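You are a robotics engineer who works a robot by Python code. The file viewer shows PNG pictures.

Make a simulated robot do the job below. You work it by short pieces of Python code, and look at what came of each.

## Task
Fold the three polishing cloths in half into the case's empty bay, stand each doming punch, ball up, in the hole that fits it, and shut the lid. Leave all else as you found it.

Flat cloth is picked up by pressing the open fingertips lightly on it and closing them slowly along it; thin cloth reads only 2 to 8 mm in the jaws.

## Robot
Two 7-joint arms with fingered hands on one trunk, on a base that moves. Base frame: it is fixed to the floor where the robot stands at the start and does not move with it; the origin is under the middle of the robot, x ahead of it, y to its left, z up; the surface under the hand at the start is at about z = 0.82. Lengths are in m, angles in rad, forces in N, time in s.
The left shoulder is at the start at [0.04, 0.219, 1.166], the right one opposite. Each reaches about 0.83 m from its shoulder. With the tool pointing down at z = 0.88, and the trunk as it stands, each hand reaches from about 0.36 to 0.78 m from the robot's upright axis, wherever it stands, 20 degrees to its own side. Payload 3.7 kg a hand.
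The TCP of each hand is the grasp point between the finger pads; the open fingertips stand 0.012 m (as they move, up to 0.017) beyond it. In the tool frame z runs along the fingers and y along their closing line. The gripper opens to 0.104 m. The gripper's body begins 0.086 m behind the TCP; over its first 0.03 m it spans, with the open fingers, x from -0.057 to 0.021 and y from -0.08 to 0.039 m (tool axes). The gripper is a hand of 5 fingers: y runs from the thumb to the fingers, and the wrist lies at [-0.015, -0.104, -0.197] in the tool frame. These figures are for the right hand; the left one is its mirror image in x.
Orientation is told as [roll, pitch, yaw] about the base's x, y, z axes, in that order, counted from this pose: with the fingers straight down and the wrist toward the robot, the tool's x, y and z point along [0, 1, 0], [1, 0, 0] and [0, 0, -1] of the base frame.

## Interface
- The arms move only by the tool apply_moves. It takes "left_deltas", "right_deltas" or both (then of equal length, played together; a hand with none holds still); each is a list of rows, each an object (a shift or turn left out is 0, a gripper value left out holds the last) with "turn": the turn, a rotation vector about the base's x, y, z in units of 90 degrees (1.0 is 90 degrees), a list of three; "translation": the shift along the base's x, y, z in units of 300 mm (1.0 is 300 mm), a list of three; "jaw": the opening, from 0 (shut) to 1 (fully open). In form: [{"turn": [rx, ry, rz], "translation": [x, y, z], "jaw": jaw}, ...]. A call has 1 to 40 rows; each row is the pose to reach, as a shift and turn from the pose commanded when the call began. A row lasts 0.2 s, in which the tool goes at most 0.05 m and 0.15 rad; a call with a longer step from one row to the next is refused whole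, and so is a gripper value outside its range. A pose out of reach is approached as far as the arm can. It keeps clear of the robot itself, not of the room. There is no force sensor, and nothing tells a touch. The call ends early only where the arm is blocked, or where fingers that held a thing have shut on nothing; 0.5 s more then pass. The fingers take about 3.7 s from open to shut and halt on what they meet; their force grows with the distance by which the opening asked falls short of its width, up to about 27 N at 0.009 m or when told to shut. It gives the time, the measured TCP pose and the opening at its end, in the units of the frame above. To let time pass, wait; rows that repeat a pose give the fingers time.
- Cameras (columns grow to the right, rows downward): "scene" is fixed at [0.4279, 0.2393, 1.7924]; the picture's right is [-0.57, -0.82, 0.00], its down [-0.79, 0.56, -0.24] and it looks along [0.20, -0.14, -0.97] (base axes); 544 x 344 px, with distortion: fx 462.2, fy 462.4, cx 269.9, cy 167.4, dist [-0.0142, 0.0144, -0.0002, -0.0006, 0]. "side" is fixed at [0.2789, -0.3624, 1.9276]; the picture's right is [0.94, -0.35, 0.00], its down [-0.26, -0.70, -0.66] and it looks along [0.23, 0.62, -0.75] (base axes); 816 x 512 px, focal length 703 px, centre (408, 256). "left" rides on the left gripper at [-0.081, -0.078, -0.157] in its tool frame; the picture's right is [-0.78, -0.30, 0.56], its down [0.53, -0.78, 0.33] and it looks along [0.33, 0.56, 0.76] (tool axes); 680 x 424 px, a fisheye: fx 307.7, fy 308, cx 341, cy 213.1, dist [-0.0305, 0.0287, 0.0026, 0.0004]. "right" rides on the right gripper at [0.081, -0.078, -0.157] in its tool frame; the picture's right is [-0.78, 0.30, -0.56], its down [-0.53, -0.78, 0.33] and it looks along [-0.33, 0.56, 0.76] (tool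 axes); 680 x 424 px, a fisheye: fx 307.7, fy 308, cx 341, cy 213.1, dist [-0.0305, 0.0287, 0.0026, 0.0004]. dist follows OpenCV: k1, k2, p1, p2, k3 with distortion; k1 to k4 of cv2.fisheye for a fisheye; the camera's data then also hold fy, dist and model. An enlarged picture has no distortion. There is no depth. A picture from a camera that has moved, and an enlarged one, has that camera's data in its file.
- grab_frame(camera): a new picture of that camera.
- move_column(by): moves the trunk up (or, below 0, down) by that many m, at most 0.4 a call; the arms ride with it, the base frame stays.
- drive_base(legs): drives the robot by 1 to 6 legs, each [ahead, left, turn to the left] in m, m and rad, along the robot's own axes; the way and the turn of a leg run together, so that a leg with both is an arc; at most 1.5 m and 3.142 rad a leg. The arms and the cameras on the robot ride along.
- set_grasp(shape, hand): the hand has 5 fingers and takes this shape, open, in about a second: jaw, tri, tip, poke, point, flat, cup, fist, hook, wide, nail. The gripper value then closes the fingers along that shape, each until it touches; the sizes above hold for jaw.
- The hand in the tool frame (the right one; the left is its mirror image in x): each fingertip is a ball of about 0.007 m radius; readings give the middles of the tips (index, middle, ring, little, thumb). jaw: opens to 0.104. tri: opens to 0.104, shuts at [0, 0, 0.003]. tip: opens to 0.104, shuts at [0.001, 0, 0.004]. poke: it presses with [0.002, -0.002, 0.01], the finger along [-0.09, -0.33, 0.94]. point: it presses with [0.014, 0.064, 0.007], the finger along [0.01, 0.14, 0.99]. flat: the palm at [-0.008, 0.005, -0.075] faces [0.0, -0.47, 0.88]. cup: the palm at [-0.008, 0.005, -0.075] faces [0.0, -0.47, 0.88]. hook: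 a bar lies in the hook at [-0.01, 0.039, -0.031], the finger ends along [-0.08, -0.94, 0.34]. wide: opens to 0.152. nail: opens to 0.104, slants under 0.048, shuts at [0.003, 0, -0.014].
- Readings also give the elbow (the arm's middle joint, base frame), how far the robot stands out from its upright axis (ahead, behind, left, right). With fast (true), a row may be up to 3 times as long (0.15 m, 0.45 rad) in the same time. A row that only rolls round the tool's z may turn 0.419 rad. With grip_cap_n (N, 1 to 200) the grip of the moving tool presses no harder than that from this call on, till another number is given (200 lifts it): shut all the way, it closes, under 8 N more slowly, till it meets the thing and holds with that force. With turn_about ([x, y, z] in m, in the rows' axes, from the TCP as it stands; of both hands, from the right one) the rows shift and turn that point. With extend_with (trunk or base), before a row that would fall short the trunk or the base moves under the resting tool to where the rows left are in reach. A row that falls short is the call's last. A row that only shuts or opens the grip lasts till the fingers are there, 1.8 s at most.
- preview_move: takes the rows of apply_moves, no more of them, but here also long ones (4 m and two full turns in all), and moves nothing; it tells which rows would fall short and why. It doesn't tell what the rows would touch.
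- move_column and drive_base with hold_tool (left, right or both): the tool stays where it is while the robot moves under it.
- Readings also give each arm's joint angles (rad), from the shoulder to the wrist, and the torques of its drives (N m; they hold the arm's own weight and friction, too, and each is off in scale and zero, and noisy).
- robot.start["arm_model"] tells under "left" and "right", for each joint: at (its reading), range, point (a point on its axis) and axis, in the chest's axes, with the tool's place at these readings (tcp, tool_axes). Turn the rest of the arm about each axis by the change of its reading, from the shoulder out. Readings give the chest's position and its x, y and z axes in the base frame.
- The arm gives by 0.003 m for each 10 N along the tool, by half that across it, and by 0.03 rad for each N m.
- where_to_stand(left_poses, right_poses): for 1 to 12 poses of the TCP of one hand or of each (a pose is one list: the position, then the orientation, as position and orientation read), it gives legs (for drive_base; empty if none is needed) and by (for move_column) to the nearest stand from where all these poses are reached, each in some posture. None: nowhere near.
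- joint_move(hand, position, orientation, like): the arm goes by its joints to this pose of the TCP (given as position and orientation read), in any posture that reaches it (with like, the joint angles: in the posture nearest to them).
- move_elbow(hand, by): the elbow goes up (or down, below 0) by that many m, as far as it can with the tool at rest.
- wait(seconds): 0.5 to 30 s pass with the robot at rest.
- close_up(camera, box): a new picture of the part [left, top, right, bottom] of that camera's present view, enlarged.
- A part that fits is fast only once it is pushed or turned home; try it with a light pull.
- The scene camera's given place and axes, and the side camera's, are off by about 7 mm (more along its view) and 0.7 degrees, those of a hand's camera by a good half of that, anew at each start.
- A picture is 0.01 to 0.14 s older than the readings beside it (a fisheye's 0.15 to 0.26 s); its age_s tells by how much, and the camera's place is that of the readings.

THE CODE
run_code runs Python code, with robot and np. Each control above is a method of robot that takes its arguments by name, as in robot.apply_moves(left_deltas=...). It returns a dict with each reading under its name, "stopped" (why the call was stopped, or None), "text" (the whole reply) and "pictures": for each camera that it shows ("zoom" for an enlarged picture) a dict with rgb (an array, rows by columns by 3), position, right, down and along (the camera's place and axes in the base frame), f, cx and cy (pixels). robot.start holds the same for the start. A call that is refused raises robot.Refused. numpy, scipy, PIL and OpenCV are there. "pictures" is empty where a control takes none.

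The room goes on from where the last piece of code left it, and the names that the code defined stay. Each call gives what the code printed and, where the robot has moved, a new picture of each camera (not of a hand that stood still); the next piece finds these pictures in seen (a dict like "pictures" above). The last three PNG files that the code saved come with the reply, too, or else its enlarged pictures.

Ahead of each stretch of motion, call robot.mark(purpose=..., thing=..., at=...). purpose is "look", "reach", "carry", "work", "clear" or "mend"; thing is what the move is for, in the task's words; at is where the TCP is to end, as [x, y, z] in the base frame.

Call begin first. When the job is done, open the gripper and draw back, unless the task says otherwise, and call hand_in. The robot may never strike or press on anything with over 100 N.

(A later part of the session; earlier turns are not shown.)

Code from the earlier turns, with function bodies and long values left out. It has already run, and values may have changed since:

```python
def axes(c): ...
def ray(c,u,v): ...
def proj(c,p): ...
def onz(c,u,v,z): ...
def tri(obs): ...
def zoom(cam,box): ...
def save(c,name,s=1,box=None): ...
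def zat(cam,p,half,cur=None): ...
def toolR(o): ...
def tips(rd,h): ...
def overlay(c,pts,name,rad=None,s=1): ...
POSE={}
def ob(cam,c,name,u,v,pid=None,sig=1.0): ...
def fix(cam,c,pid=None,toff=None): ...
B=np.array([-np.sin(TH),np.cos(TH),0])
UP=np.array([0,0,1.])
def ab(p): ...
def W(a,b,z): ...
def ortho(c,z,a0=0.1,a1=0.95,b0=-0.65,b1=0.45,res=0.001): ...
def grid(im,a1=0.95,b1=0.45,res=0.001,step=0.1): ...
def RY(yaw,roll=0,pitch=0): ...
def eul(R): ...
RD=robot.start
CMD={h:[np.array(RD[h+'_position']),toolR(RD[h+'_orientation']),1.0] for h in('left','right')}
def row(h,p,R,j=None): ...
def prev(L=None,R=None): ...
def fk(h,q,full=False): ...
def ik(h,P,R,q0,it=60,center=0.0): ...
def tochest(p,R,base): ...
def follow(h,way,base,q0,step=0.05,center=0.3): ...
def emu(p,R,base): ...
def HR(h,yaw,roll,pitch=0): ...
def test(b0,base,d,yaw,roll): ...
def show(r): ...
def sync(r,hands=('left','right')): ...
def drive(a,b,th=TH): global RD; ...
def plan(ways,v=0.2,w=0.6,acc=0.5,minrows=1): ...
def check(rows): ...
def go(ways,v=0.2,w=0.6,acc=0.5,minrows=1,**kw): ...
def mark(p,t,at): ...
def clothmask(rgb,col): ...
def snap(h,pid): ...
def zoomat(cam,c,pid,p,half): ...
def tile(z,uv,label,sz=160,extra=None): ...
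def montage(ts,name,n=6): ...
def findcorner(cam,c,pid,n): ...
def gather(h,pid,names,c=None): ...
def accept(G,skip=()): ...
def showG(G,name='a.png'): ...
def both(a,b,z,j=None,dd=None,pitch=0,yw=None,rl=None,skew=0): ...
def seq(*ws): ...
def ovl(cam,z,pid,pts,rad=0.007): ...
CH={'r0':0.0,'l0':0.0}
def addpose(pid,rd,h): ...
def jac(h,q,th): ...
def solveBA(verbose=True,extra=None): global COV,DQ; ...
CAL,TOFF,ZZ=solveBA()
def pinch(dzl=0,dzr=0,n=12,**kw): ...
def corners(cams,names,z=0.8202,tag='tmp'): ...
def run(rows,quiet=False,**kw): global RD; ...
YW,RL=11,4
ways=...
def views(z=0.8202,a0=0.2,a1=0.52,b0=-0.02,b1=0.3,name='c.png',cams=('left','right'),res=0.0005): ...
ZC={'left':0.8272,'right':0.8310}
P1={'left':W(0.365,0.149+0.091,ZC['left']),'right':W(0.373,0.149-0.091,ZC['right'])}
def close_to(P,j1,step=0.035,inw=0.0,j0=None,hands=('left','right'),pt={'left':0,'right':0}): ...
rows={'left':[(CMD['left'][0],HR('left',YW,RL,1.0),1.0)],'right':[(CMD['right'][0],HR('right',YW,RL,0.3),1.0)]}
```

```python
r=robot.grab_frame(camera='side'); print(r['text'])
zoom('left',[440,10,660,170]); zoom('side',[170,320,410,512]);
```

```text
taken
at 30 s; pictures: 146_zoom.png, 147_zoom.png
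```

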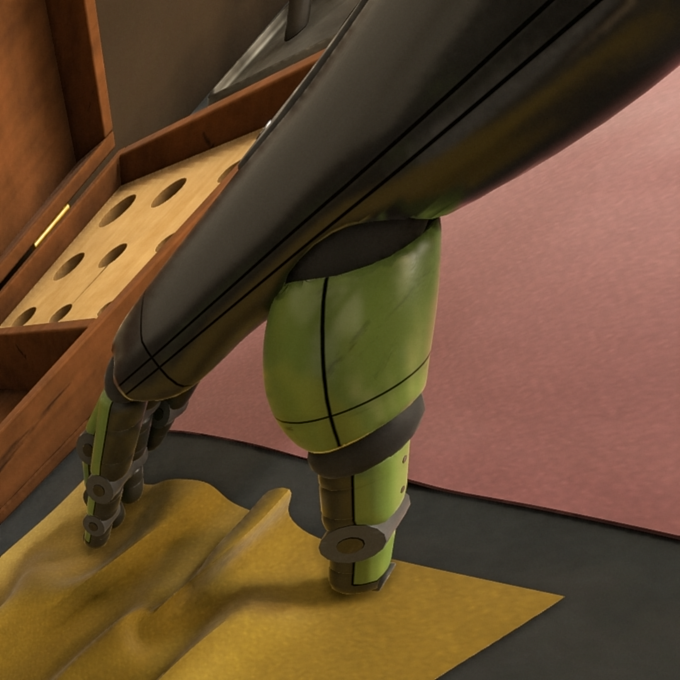

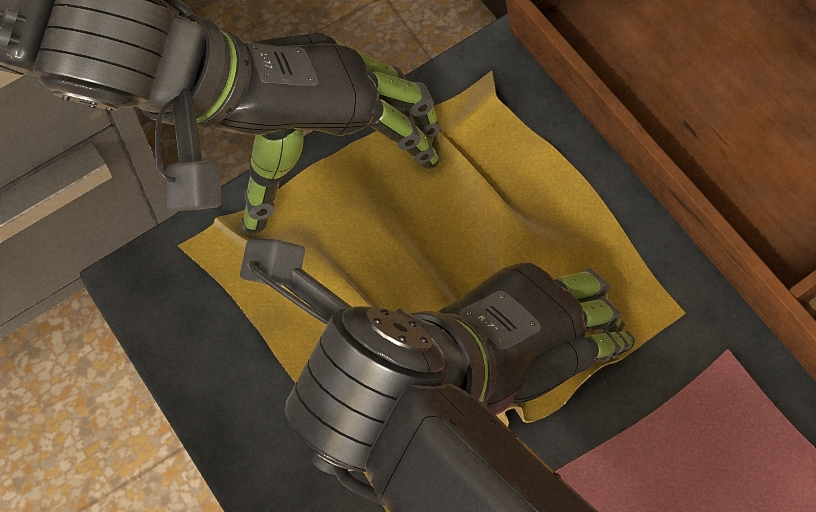

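```python
mark('mend','yellow polishing cloth',W(0.338,0.061,0.833))
p=CMD['right'][0]; pa=ab(p); Rt=HR('right',YW,RL,-3)
rows={'right':[(W(pa[0],pa[1],0.8328),Rt,None)]+[(W(pa[0]-0.036*i/7,pa[1],0.8328),Rt,None) for i in range(1,8)]}
if check(rows): run(rows)
views()
```

```text
t=31.6 stop=None base=[-0.0484, 0.0366, 0.308] chest=[-0.0476, 0.0368, 1.1662]
 left: ab=[0.3663 0.2374 0.8285] d=[1.3032 0.3867 1.3   ] dR=[ 0.4  -0.56  0.01] open=0.1008 q=[0.384, 0.932, -0.737, 2.25, 0.536, -1.251, 0.836] tq=[5.87, 4.88, 4.23, 1.71, -0.02, 0.04, 0.02]
 right: ab=[0.3372 0.0604 0.8325] d=[ 0.209  -0.5914 -0.3   ] dR=[-0.14  0.27 -0.09] open=0.0964 q=[1.274, 0.389, -1.833, 2.166, -2.714, 1.461, -1.372] tq=[12.49, 1.07, 4.36, 3.33, -0.28, -0.41, 0.0]
at 32 s; pictures: scene, right, side, c.png
```

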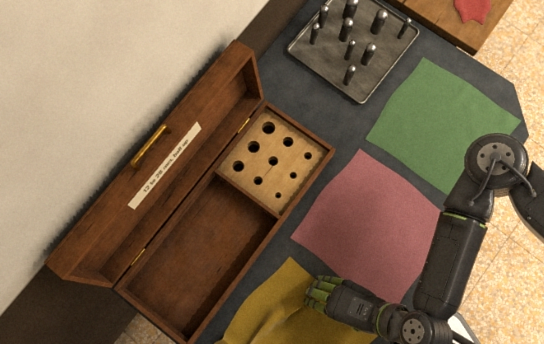

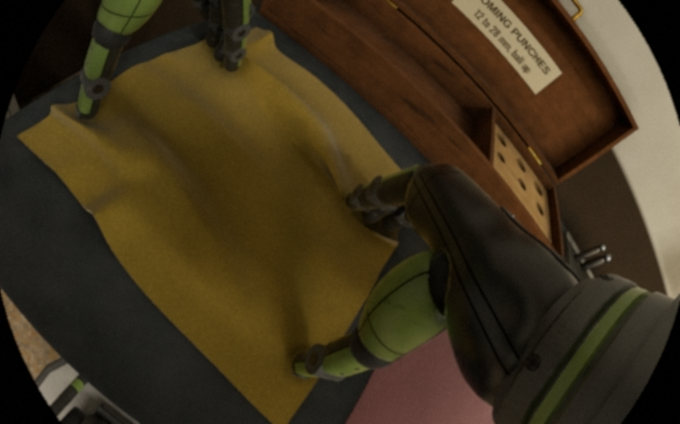

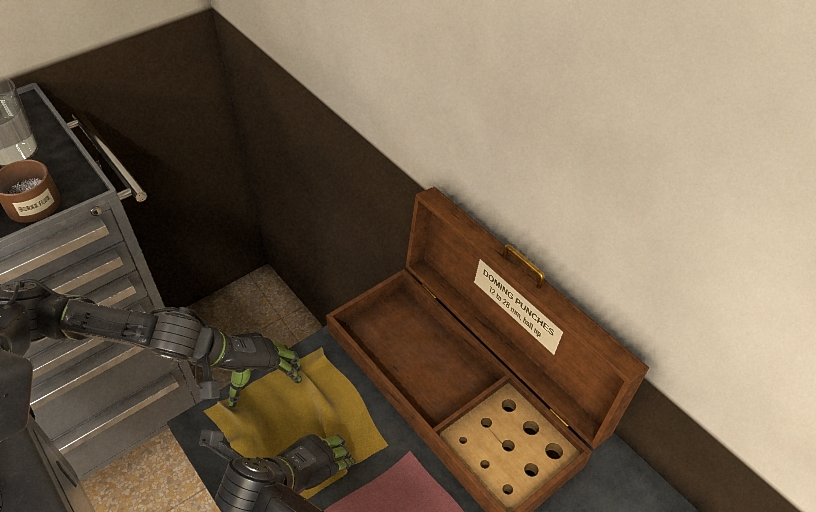

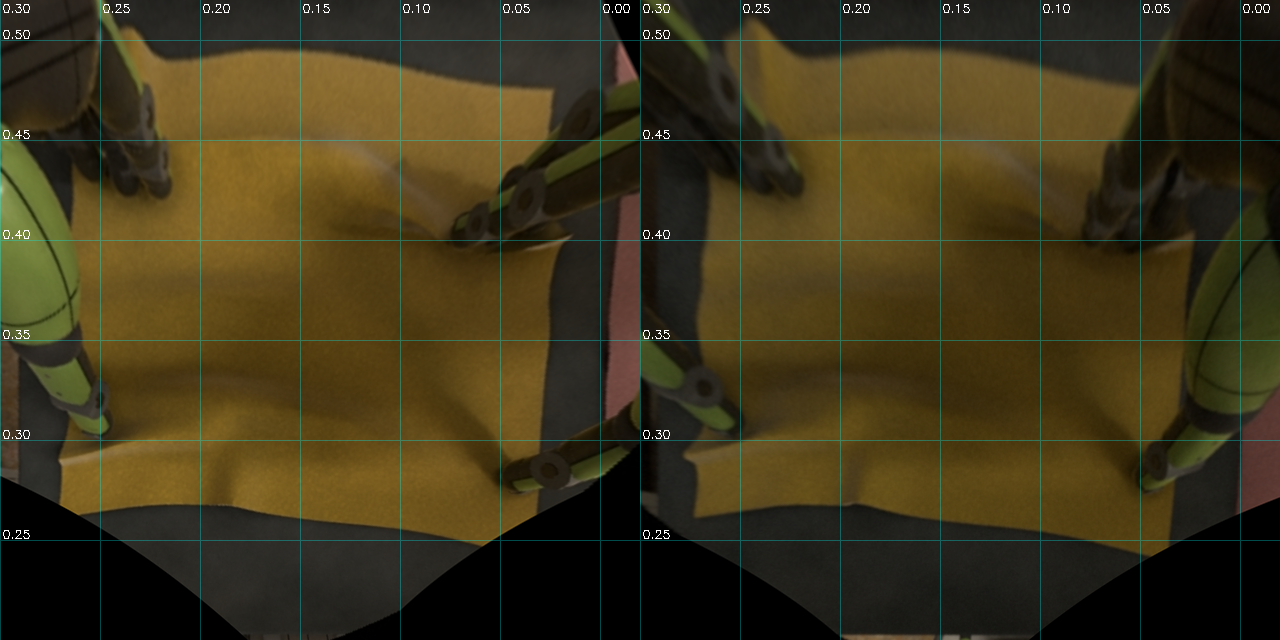

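```python
mark('mend','yellow polishing cloth',W(0.372,0.061,0.85))
pa=ab(CMD['right'][0]); Rt=HR('right',YW,RL,3)
rows={'right':[(W(pa[0],pa[1],0.8335),HR('right',YW,RL,0),None),(W(pa[0],pa[1],0.8338),Rt,None)]+[(W(pa[0]+0.034*i/6,pa[1],0.8338),Rt,None) for i in range(1,7)]}
if check(rows): run(rows,quiet=True)
ways={'left':[(CMD['left'][0]+UP*0.018,HR('left',YW,RL,0.5),0.95),(W(0.365,0.237,0.85),HR('left',YW,RL,0.8),0.58)],
      'right':[(CMD['right'][0]+UP*0.018,HR('right',YW,RL,1),0.95),(W(0.374,0.061,0.854),HR('right',YW,RL,0.3),0.58)]}
go(ways,v=0.06)
print(RD['left_fingertips'],RD['right_fingertips'])
views()
```

```text
t=37.5 stop=None base=[-0.0484, 0.0366, 0.308] chest=[-0.0475, 0.0372, 1.166]
 left: ab=[0.3652 0.2376 0.8495] d=[ 0.2252  0.6277 -0.5   ] dR=[-0.01  0.    0.02] open=0.0604 q=[0.424, 0.941, -0.712, 2.283, 0.597, -1.309, 0.838] tq=[8.07, 4.43, 6.37, 1.96, -0.57, 0.68, 0.02]
 right: ab=[0.3733 0.0608 0.8526] d=[-0.7432 -0.1919 -1.4   ] dR=[0.07 0.48 0.07] open=0.0608 q=[1.349, 0.408, -1.758, 2.066, -2.529, 1.36, -1.494] tq=[15.0, 1.63, 5.98, 2.15, -1.16, -0.27, -0.01]
[[-0.0063, 0.0374, 0.0038], [0.0114, 0.0373, 0.0036], [0.027, 0.0384, -0.0001], [0.0435, 0.0404, -0.0127], [0.0001, -0.0387, 0.0032]] [[0.0062, 0.0387, 0.004], [-0.011, 0.0383, 0.0039], [-0.0269, 0.0379, 0.0004], [-0.0439, 0.0405, -0.0116], [-0.0005, -0.0382, 0.0034]]
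at 38 s; pictures: scene, right, left, side, c.png
```

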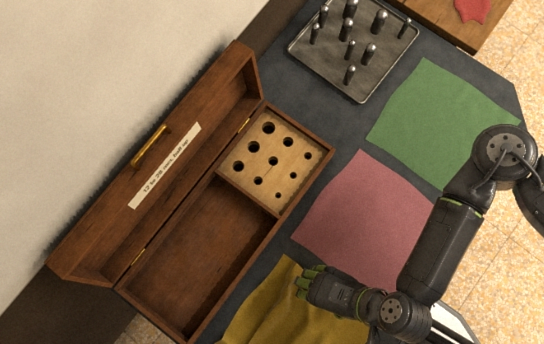

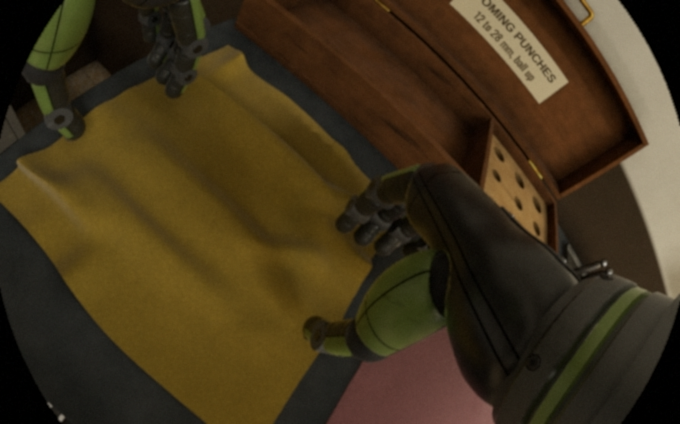

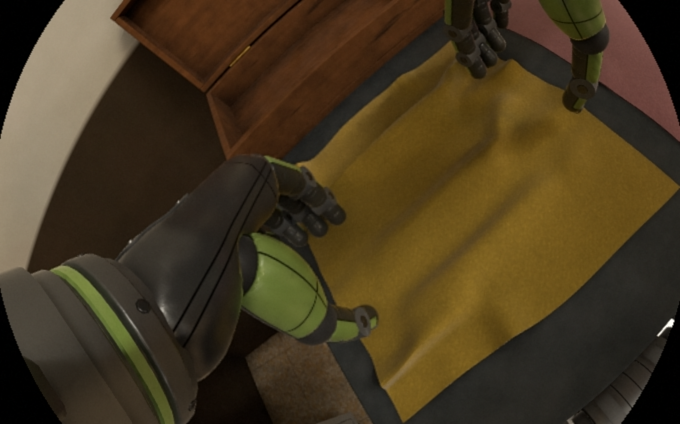

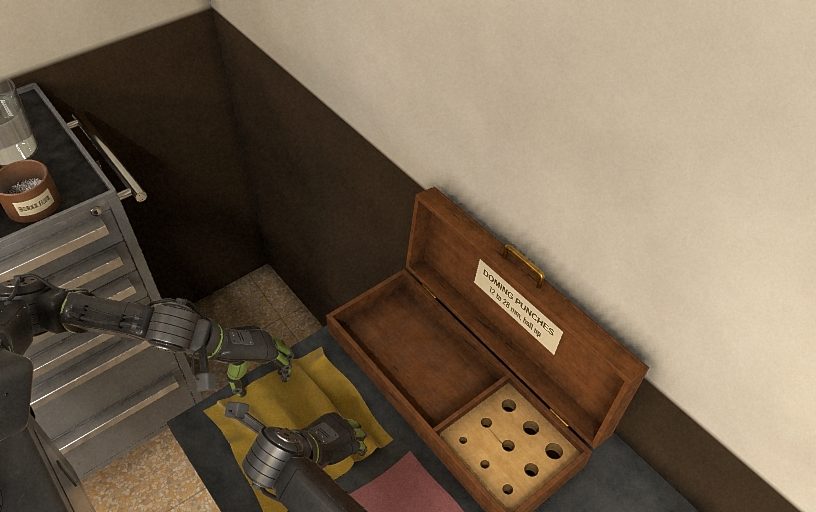

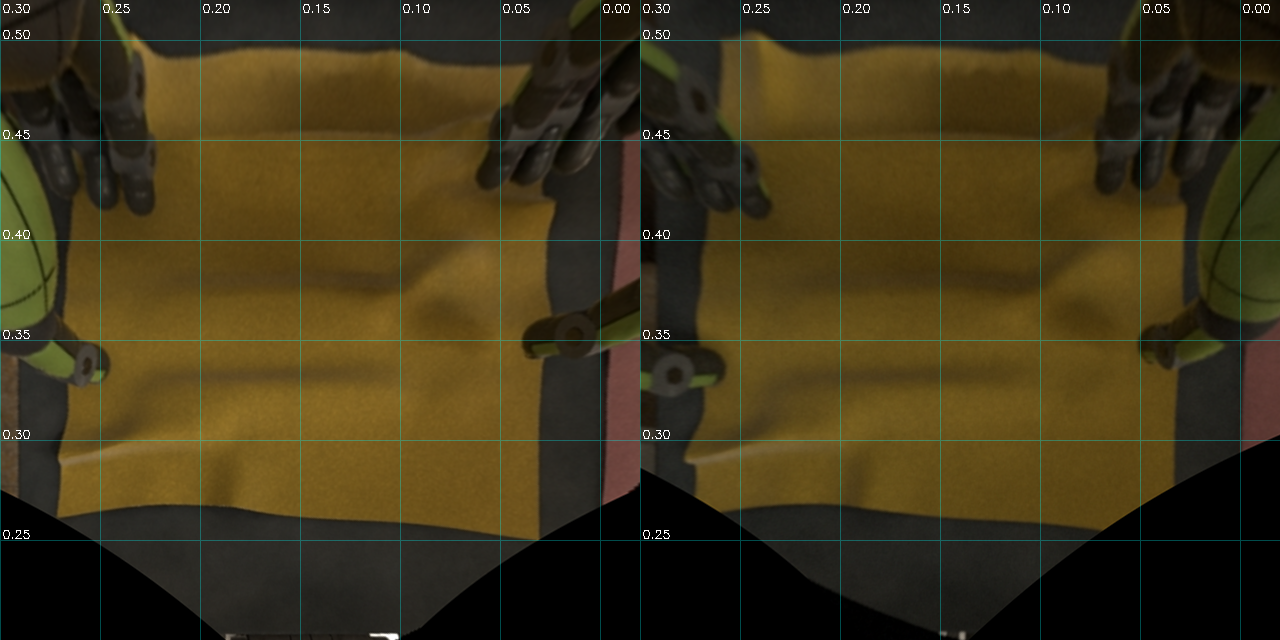

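```python
mark('mend','yellow polishing cloth',W(0.38,0.149,0.829))
P1={'left':W(0.375,0.235,0.8268),'right':W(0.384,0.063,0.8308)}
R1={'left':HR('left',YW,5,0.6),'right':HR('right',YW,4,0.2)}
go({h:[(P1[h],R1[h],0.58)] for h in P1},v=0.04)
run({h:[(P1[h],R1[h],0.28)] for h in P1})
print(RD['left_fingertips'],RD['right_fingertips'])
zoom('right',[20,20,250,200]); zoom('left',[420,20,650,200]); views()
```

```text
t=38.9 stop=None base=[-0.0484, 0.0366, 0.308] chest=[-0.0484, 0.0367, 1.1661]
 left: ab=[0.3747 0.2354 0.8286] d=[-0.2945  0.4242  1.8   ] dR=[-0.05 -0.38  0.02] open=0.0596 q=[0.394, 0.918, -0.726, 2.213, 0.565, -1.227, 0.817] tq=[6.59, 4.33, 5.06, 1.44, -0.46, 0.52, -0.05]
 right: ab=[0.3842 0.0628 0.8322] d=[ 0.1773 -0.2367  1.4   ] dR=[ 0.27 -0.47  0.08] open=0.0604 q=[1.314, 0.394, -1.785, 2.002, -2.588, 1.314, -1.497] tq=[12.81, 1.4, 4.26, 1.26, -0.48, -0.37, 0.0]
STOPPED stopped in row 1 (left hand): the held thing left the tool; the commanded pose is now the measured one
t=41.0 stop=stopped in row 1 (left hand): the held thing left the tool; the commanded pose is now the measured one base=[-0.0484, 0.0366, 0.308] chest=[-0.0479, 0.0371, 1.166]
 left: ab=[0.3748 0.2345 0.83  ] d=[-0.1583 -0.4598  3.2   ] dR=[-0.03 -0.61 -0.1 ] open=0.03 q=[0.394, 0.92, -0.724, 2.22, 0.562, -1.229, 0.819] tq=[6.91, 4.83, 5.55, 1.53, -0.45, 0.44, 0.0]
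 right: ab=[0.3848 0.063  0.832 ] d=[ 0.7756 -0.0087  1.2   ] dR=[ 0.14 -0.48  0.08] open=0.0176 q=[1.316, 0.393, -1.787, 2.002, -2.588, 1.316, -1.497] tq=[13.23, 1.06, 4.51, 2.18, -0.4, -0.32, 0.0]
[[-0.0059, 0.0247, 0.0053], [0.011, 0.0221, 0.0055], [0.0273, 0.0219, -0.0003], [0.0431, 0.0241, -0.0113], [-0.0009, -0.0235, 0.0033]] [[0.0054, 0.0075, 0.0021], [-0.0115, 0.0205, 0.0027], [-0.0268, 0.0122, -0.0005], [-0.0427, 0.0141, -0.0117], [0.0013, -0.0095, 0.002]]
at 41 s; pictures: scene, right, left, side, c.png
```

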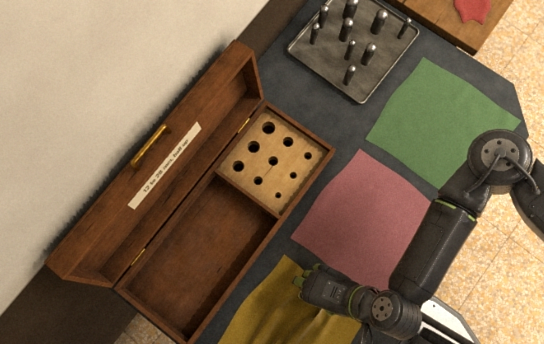

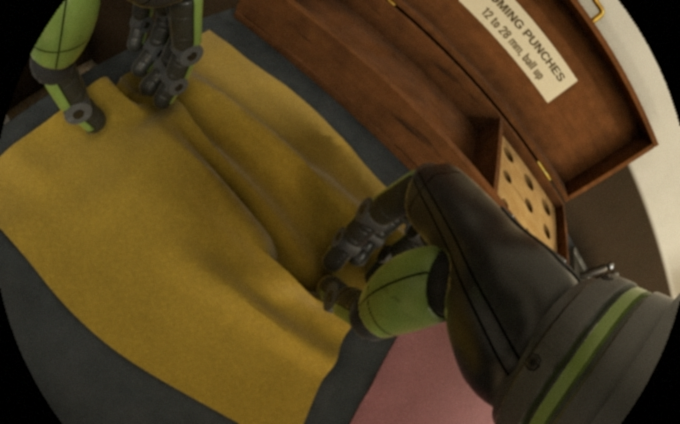

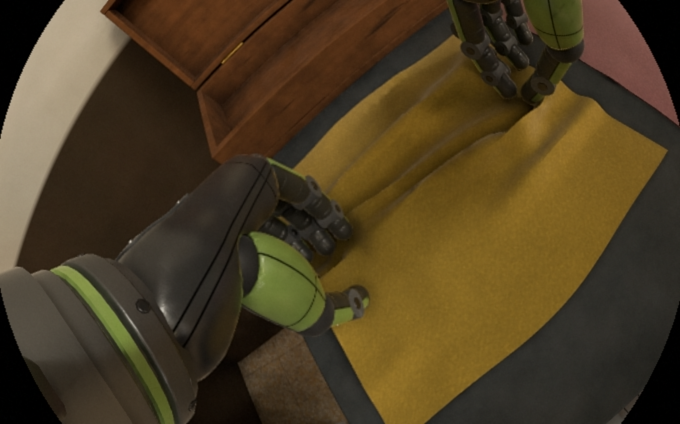

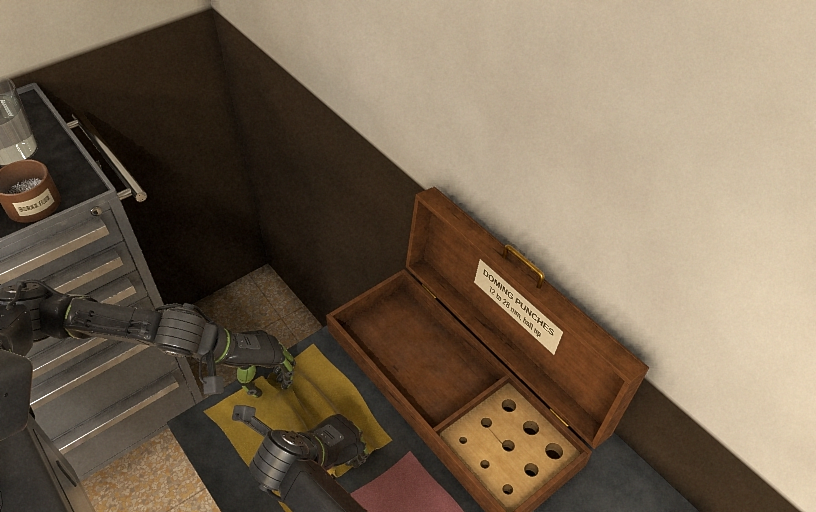

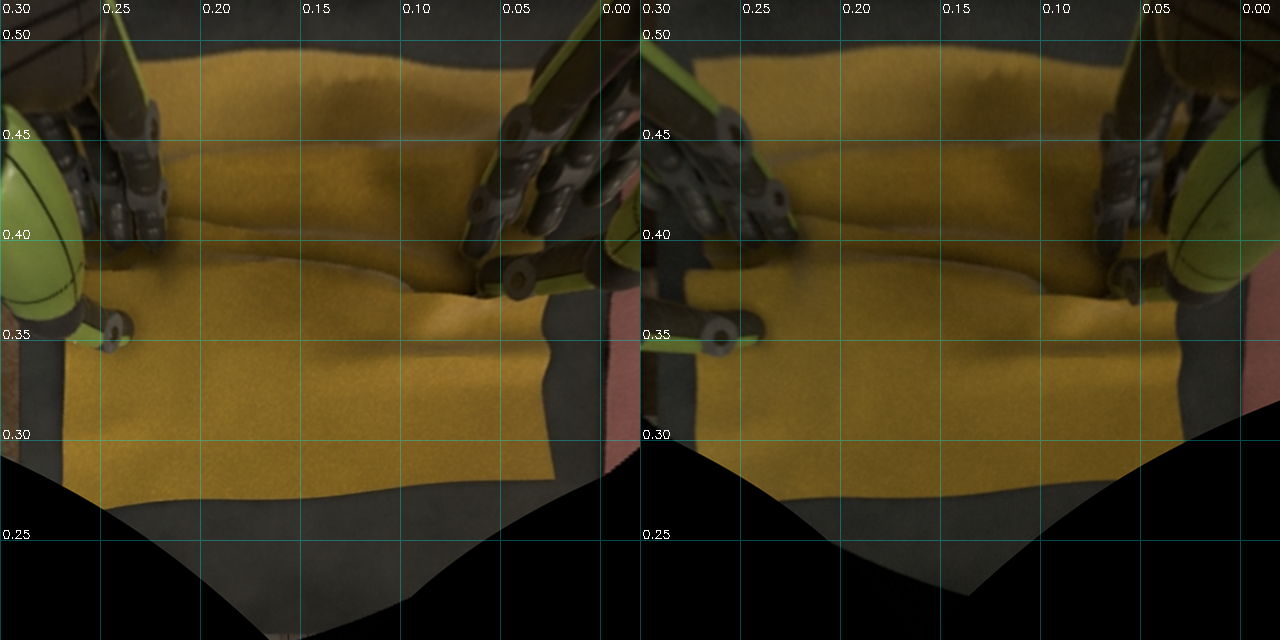

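```python
def pinchviews():
    a=zoom('right',[50,30,220,180]); b=zoom('left',[460,30,630,180]); c=zoom('left',[280,190,400,340]); d_=zoom('right',[280,200,400,350])
    save(np.hstack([a['rgb'],b['rgb']]),'a.png'); save(np.hstack([c['rgb'],d_['rgb']]),'b.png')
pinchviews(); save(zoom('side',[190,330,400,500]),'c.png')
```

```text
at 41 s; pictures: a.png, b.png, c.png
```

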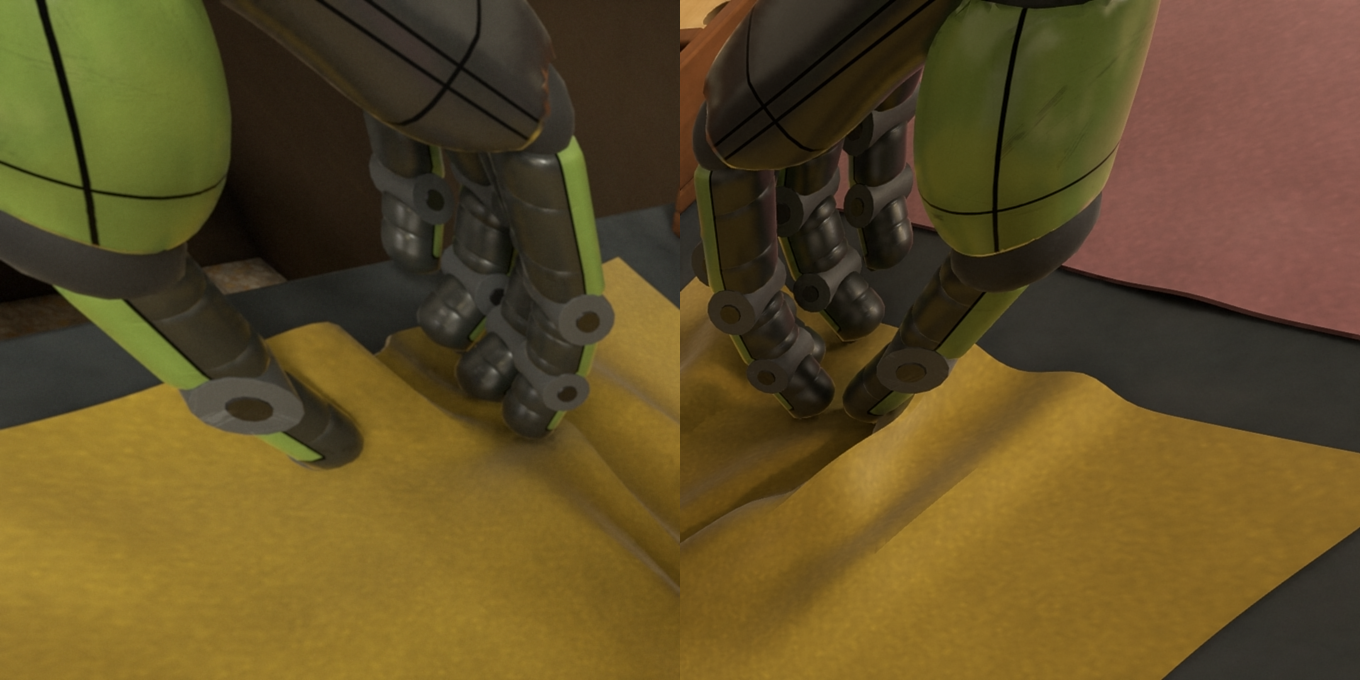

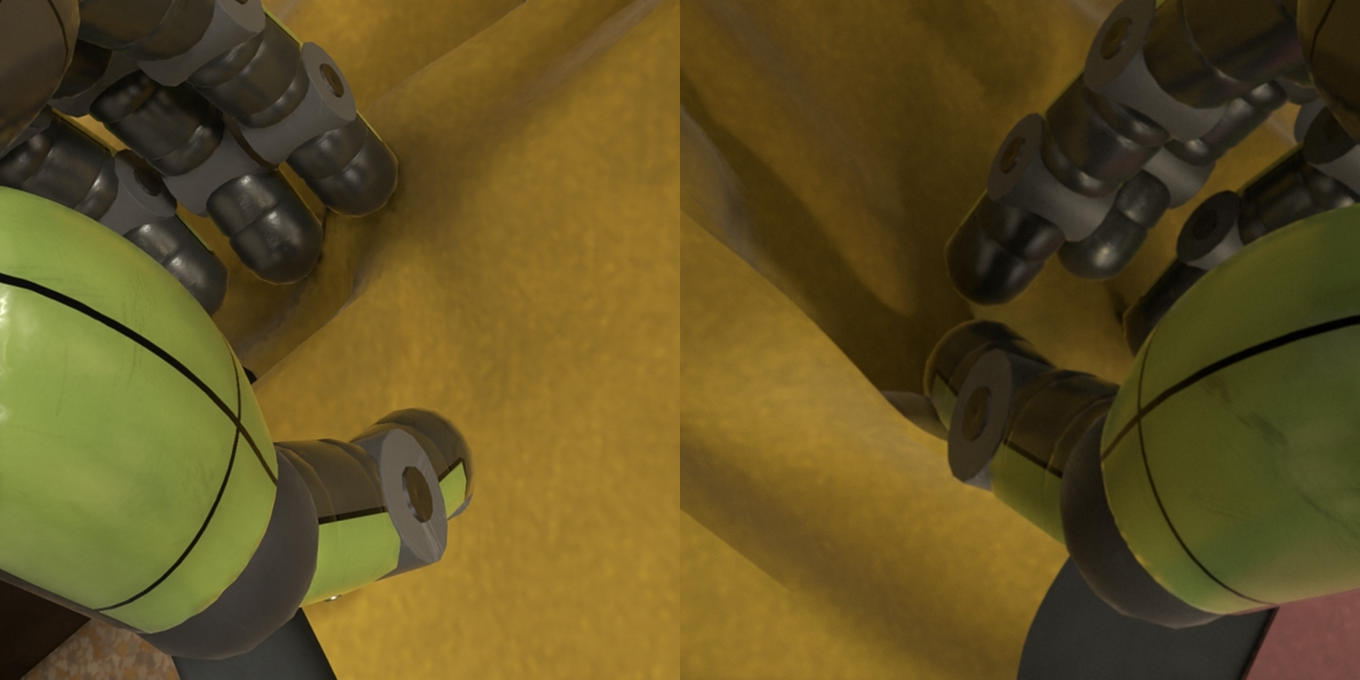

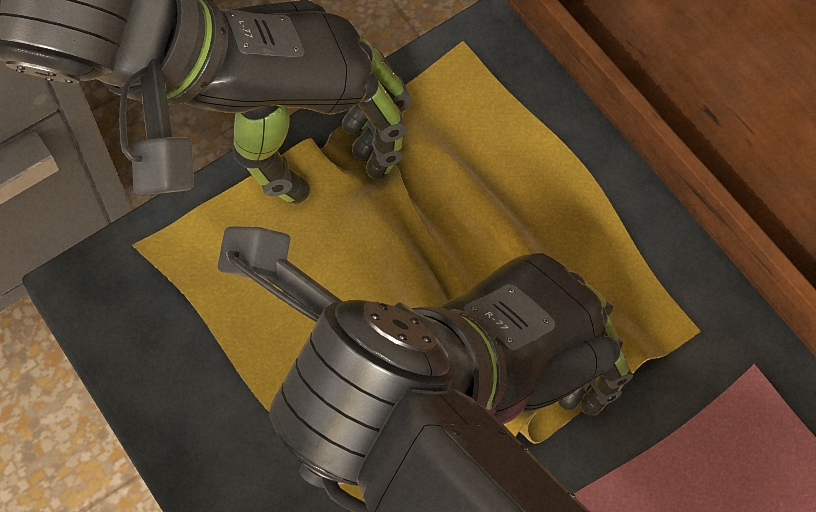

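```python
mark('mend','yellow polishing cloth',W(0.386,0.063,0.831))
CMD['right'][2]=0.25
Rr=HR('right',YW,4,0.2)
go({'right':[(CMD['right'][0]+UP*0.018,Rr,0.3),(W(0.386,0.062,0.853),Rr,0.58),(W(0.386,0.062,0.845),Rr,0.58),(W(0.386,0.062,0.8310),Rr,0.58)]},v=0.05)
print(RD['right_fingertips'])
pinchviews()
```

```text
t=44.8 stop=None base=[-0.0484, 0.0366, 0.308] chest=[-0.0481, 0.0371, 1.166]
 left: ab=[0.3747 0.2348 0.8292] d=[-0.1293  0.2516 -0.8   ] dR=[-0.01  0.11 -0.  ] open=0.0312 q=[0.394, 0.918, -0.726, 2.218, 0.564, -1.229, 0.819] tq=[8.51, 4.31, 6.14, 1.89, -0.46, 0.67, -0.02]
 right: ab=[0.3866 0.0626 0.8325] d=[0.6458 0.6009 1.5   ] dR=[ 0.16 -0.27  0.08] open=0.0592 q=[1.318, 0.396, -1.784, 1.995, -2.581, 1.307, -1.504] tq=[13.52, 1.01, 4.21, 1.92, -0.22, -0.2, 0.0]
[[0.0057, 0.037, 0.0043], [-0.0118, 0.0378, 0.0026], [-0.0276, 0.0383, -0.0002], [-0.0428, 0.0398, -0.012], [0.0002, -0.038, 0.0024]]
at 45 s; pictures: scene, right, side, a.png, b.png
```

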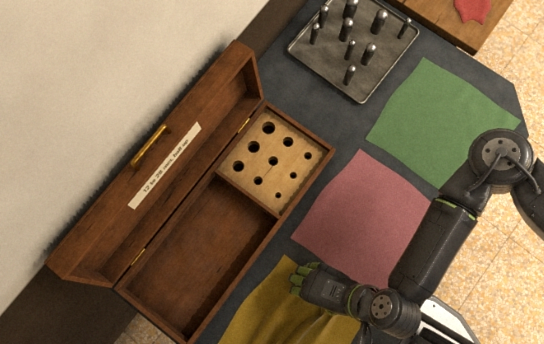

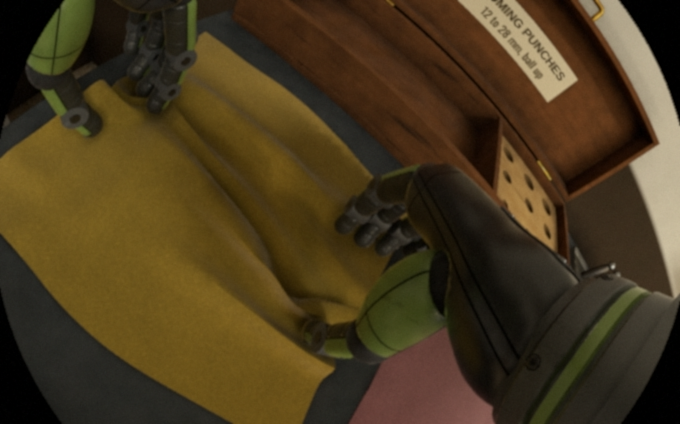

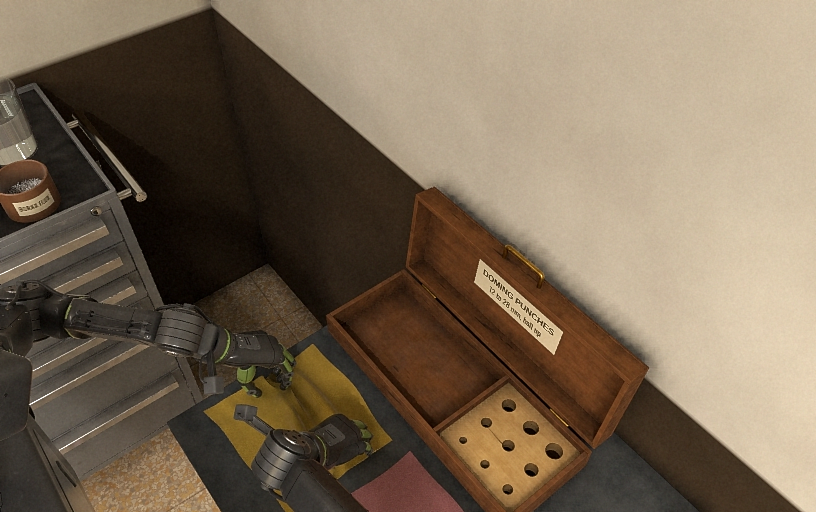

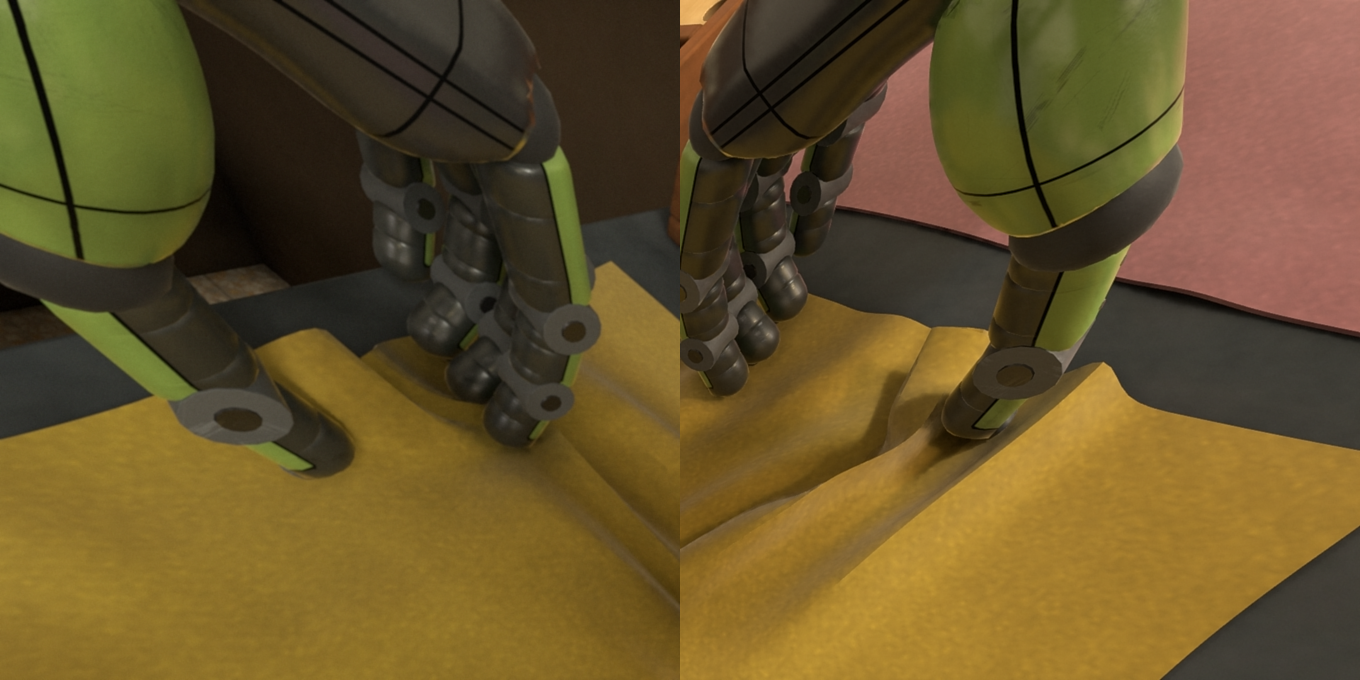

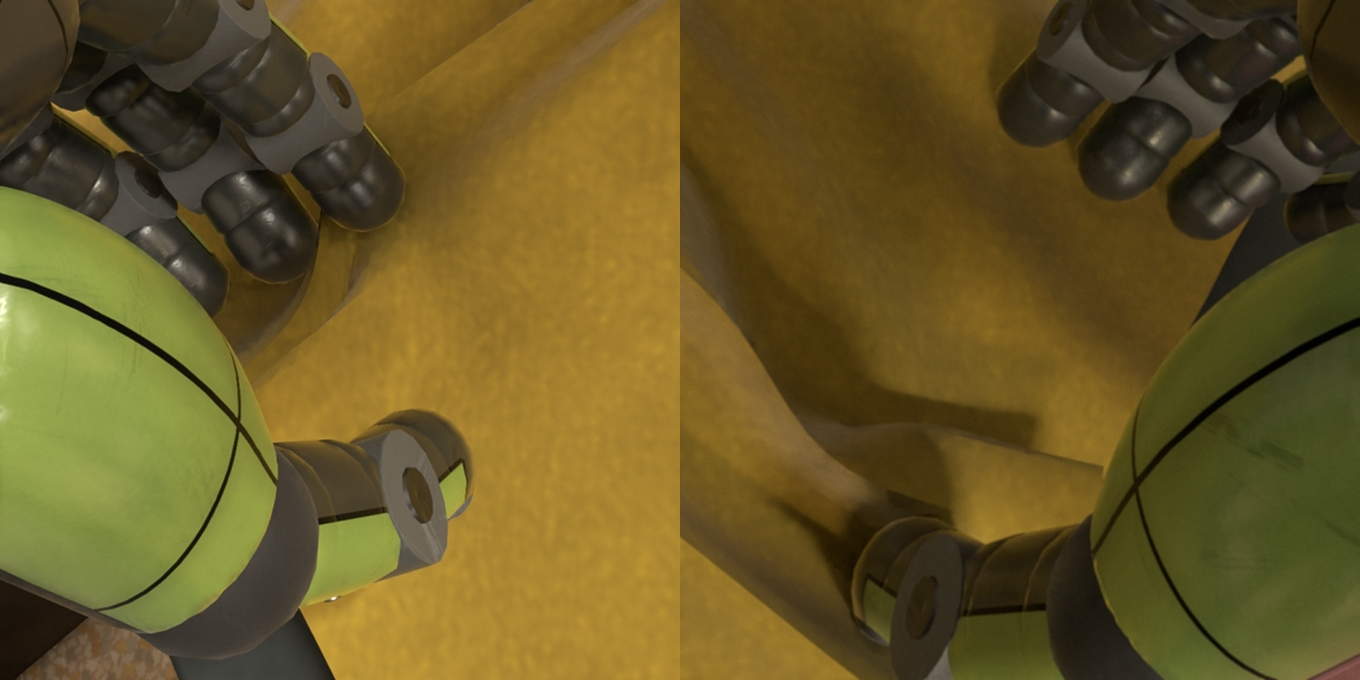

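```python
mark('work','yellow polishing cloth',W(0.38,0.149,0.829))
P1={'left':W(0.375,0.235,0.8272),'right':W(0.386,0.062,0.8310)}
def steps(jl,jr,n):
    rows={}
    for h,j1 in(('left',jl),('right',jr)):
        j0=CMD[h][2]; rows[h]=[(P1[h],R1[h],j0+(j1-j0)*(i+1)/n) for i in range(n)]
    return run(rows)
CMD['left'][2]=0.28
steps(0.28,0.28,8)
print(RD['left_fingertips'],RD['right_fingertips'])
if not RD['stopped']: steps(0.12,0.12,4)
print(RD['left_fingertips'],RD['right_fingertips'])
pinchviews()
```

```text
t=47.8 stop=None base=[-0.0484, 0.0366, 0.308] chest=[-0.048, 0.037, 1.166]
 left: ab=[0.3761 0.2346 0.8287] d=[ 1.1066 -0.4458  1.5   ] dR=[ 0.11 -0.3  -0.1 ] open=0.0308 q=[0.4, 0.913, -0.73, 2.213, 0.562, -1.236, 0.813] tq=[6.44, 4.41, 5.04, 1.12, -0.58, 0.45, -0.04]
 right: ab=[0.3874 0.0627 0.8323] d=[1.404  0.6726 1.3   ] dR=[ 0.16 -0.27  0.08] open=0.0252 q=[1.318, 0.396, -1.784, 1.991, -2.58, 1.304, -1.506] tq=[13.08, 1.57, 4.3, 2.78, 0.55, -0.12, -0.09]
[[-0.0064, 0.0208, 0.0042], [0.0106, 0.0204, 0.0041], [0.0273, 0.0219, -0.0003], [0.0431, 0.0241, -0.0113], [0.0003, -0.0219, 0.0027]] [[0.0058, 0.0179, 0.0027], [-0.0108, 0.0216, 0.0032], [-0.0278, 0.0166, -0.0003], [-0.0426, 0.0188, -0.0123], [0.0016, -0.0122, 0.0008]]
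t=50.4 stop=None base=[-0.0483, 0.0366, 0.308] chest=[-0.0474, 0.037, 1.166]
 left: ab=[0.3759 0.2344 0.8273] d=[ 0.855 -0.575  0.1  ] dR=[ 0.15 -0.18 -0.21] open=0.0112 q=[0.398, 0.913, -0.73, 2.211, 0.562, -1.234, 0.813] tq=[6.79, 5.45, 5.07, 1.56, -0.31, 0.12, -0.07]
 right: ab=[0.3869 0.0626 0.8319] d=[0.8668 0.635  0.9   ] dR=[ 0.05 -0.07  0.19] open=0.0152 q=[1.318, 0.396, -1.784, 1.993, -2.578, 1.306, -1.506] tq=[13.5, 2.31, 4.05, 2.38, 0.07, -0.13, -0.04]
[[-0.006, 0.0093, 0.0025], [0.0113, 0.0119, 0.0029], [0.0271, 0.009, 0.0008], [0.0431, 0.0107, -0.0122], [-0.0013, -0.0005, -0.0023]] [[0.0051, 0.0131, 0.0032], [-0.0111, 0.0147, 0.0031], [-0.0281, 0.0121, 0.0007], [-0.042, 0.013, -0.0116], [0.0024, -0.0021, -0.0012]]
at 51 s; pictures: scene, right, left, side, a.png, b.png
```

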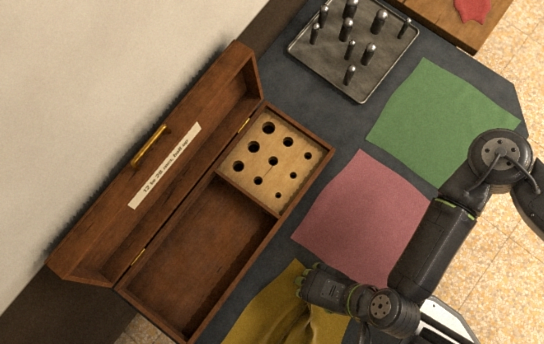

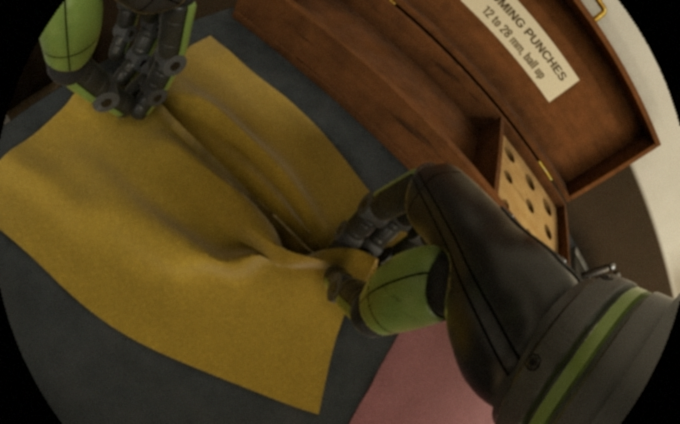

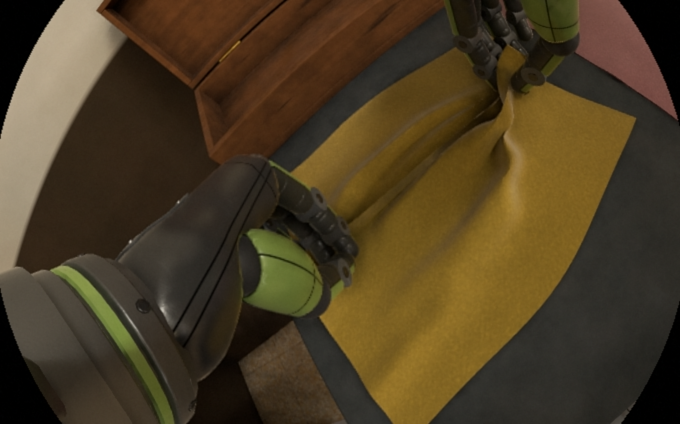

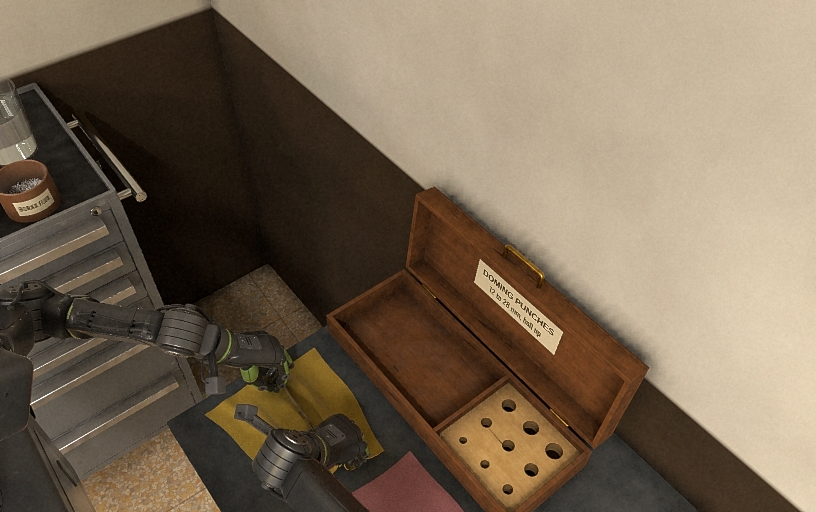

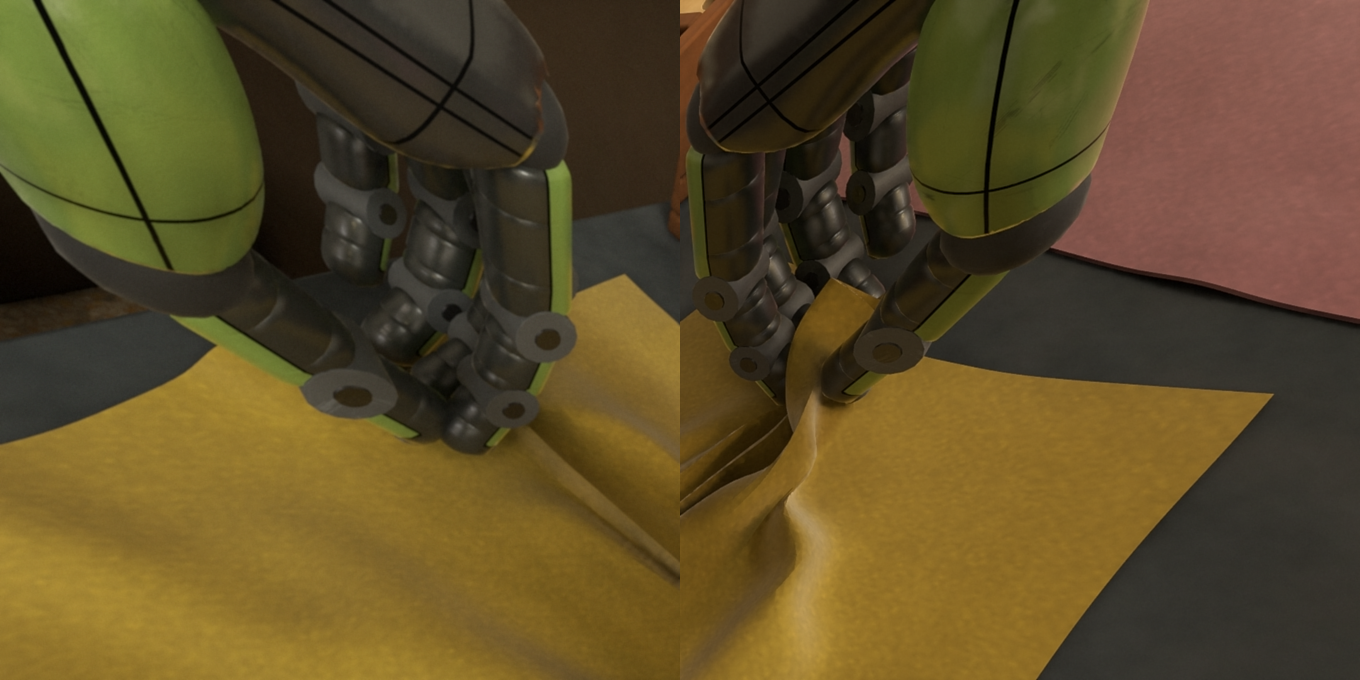

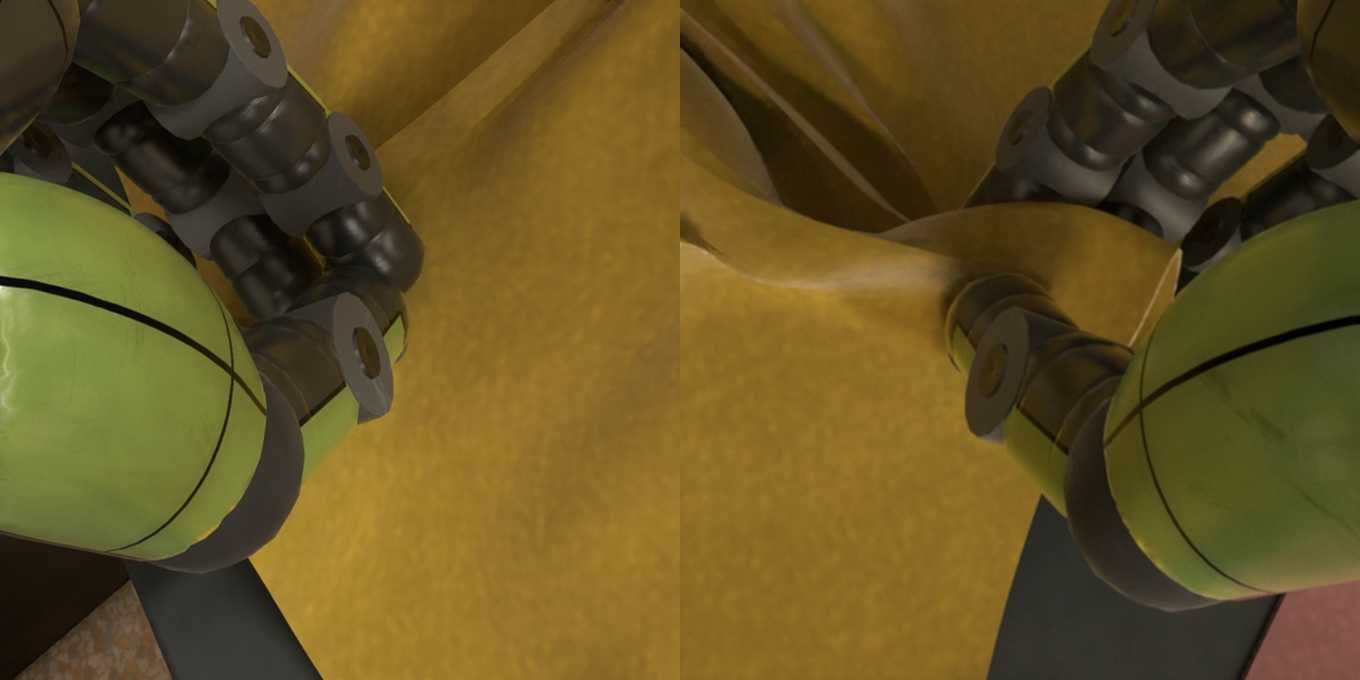

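```python
mark('mend','yellow polishing cloth',W(0.385,0.235,0.85))
rows=plan({'left':[(CMD['left'][0]+UP*0.018,None,0.2),(W(0.387,0.233,0.853),R1['left'],0.6)]},v=0.05)
rows['right']=[(P1['right'],R1['right'],max(0,0.12-0.04*(i+1))) for i in range(len(rows['left']))]
run(rows)
print(RD['left_fingertips'],RD['right_fingertips'])
pinchviews(); views()
```

```text
t=53.0 stop=None base=[-0.0484, 0.0366, 0.308] chest=[-0.0475, 0.0372, 1.166]
 left: ab=[0.3874 0.2331 0.8519] d=[ 0.4124  0.1299 -1.1   ] dR=[ 0.    0.09 -0.1 ] open=0.0608 q=[0.475, 0.894, -0.709, 2.208, 0.634, -1.302, 0.794] tq=[9.33, 4.27, 6.55, 1.88, -0.54, 0.74, 0.02]
 right: ab=[0.3871 0.0627 0.8324] d=[1.0878 0.6691 1.4   ] dR=[ 0.11 -0.17  0.19] open=0.0084 q=[1.318, 0.396, -1.784, 1.995, -2.576, 1.306, -1.506] tq=[12.87, 1.87, 4.1, 2.29, 0.15, -0.21, 0.01]
[[-0.0061, 0.0379, 0.0035], [0.0109, 0.0378, 0.003], [0.0283, 0.039, -0.0005], [0.0418, 0.0408, -0.0119], [-0.0001, -0.0384, 0.0031]] [[0.0064, 0.0123, 0.0042], [-0.011, 0.0133, 0.0033], [-0.0287, 0.0069, 0.0005], [-0.0432, 0.0077, -0.0122], [0.0037, -0.0021, 0.0001]]
at 53 s; pictures: scene, right, left, side, a.png, b.png, c.png
```

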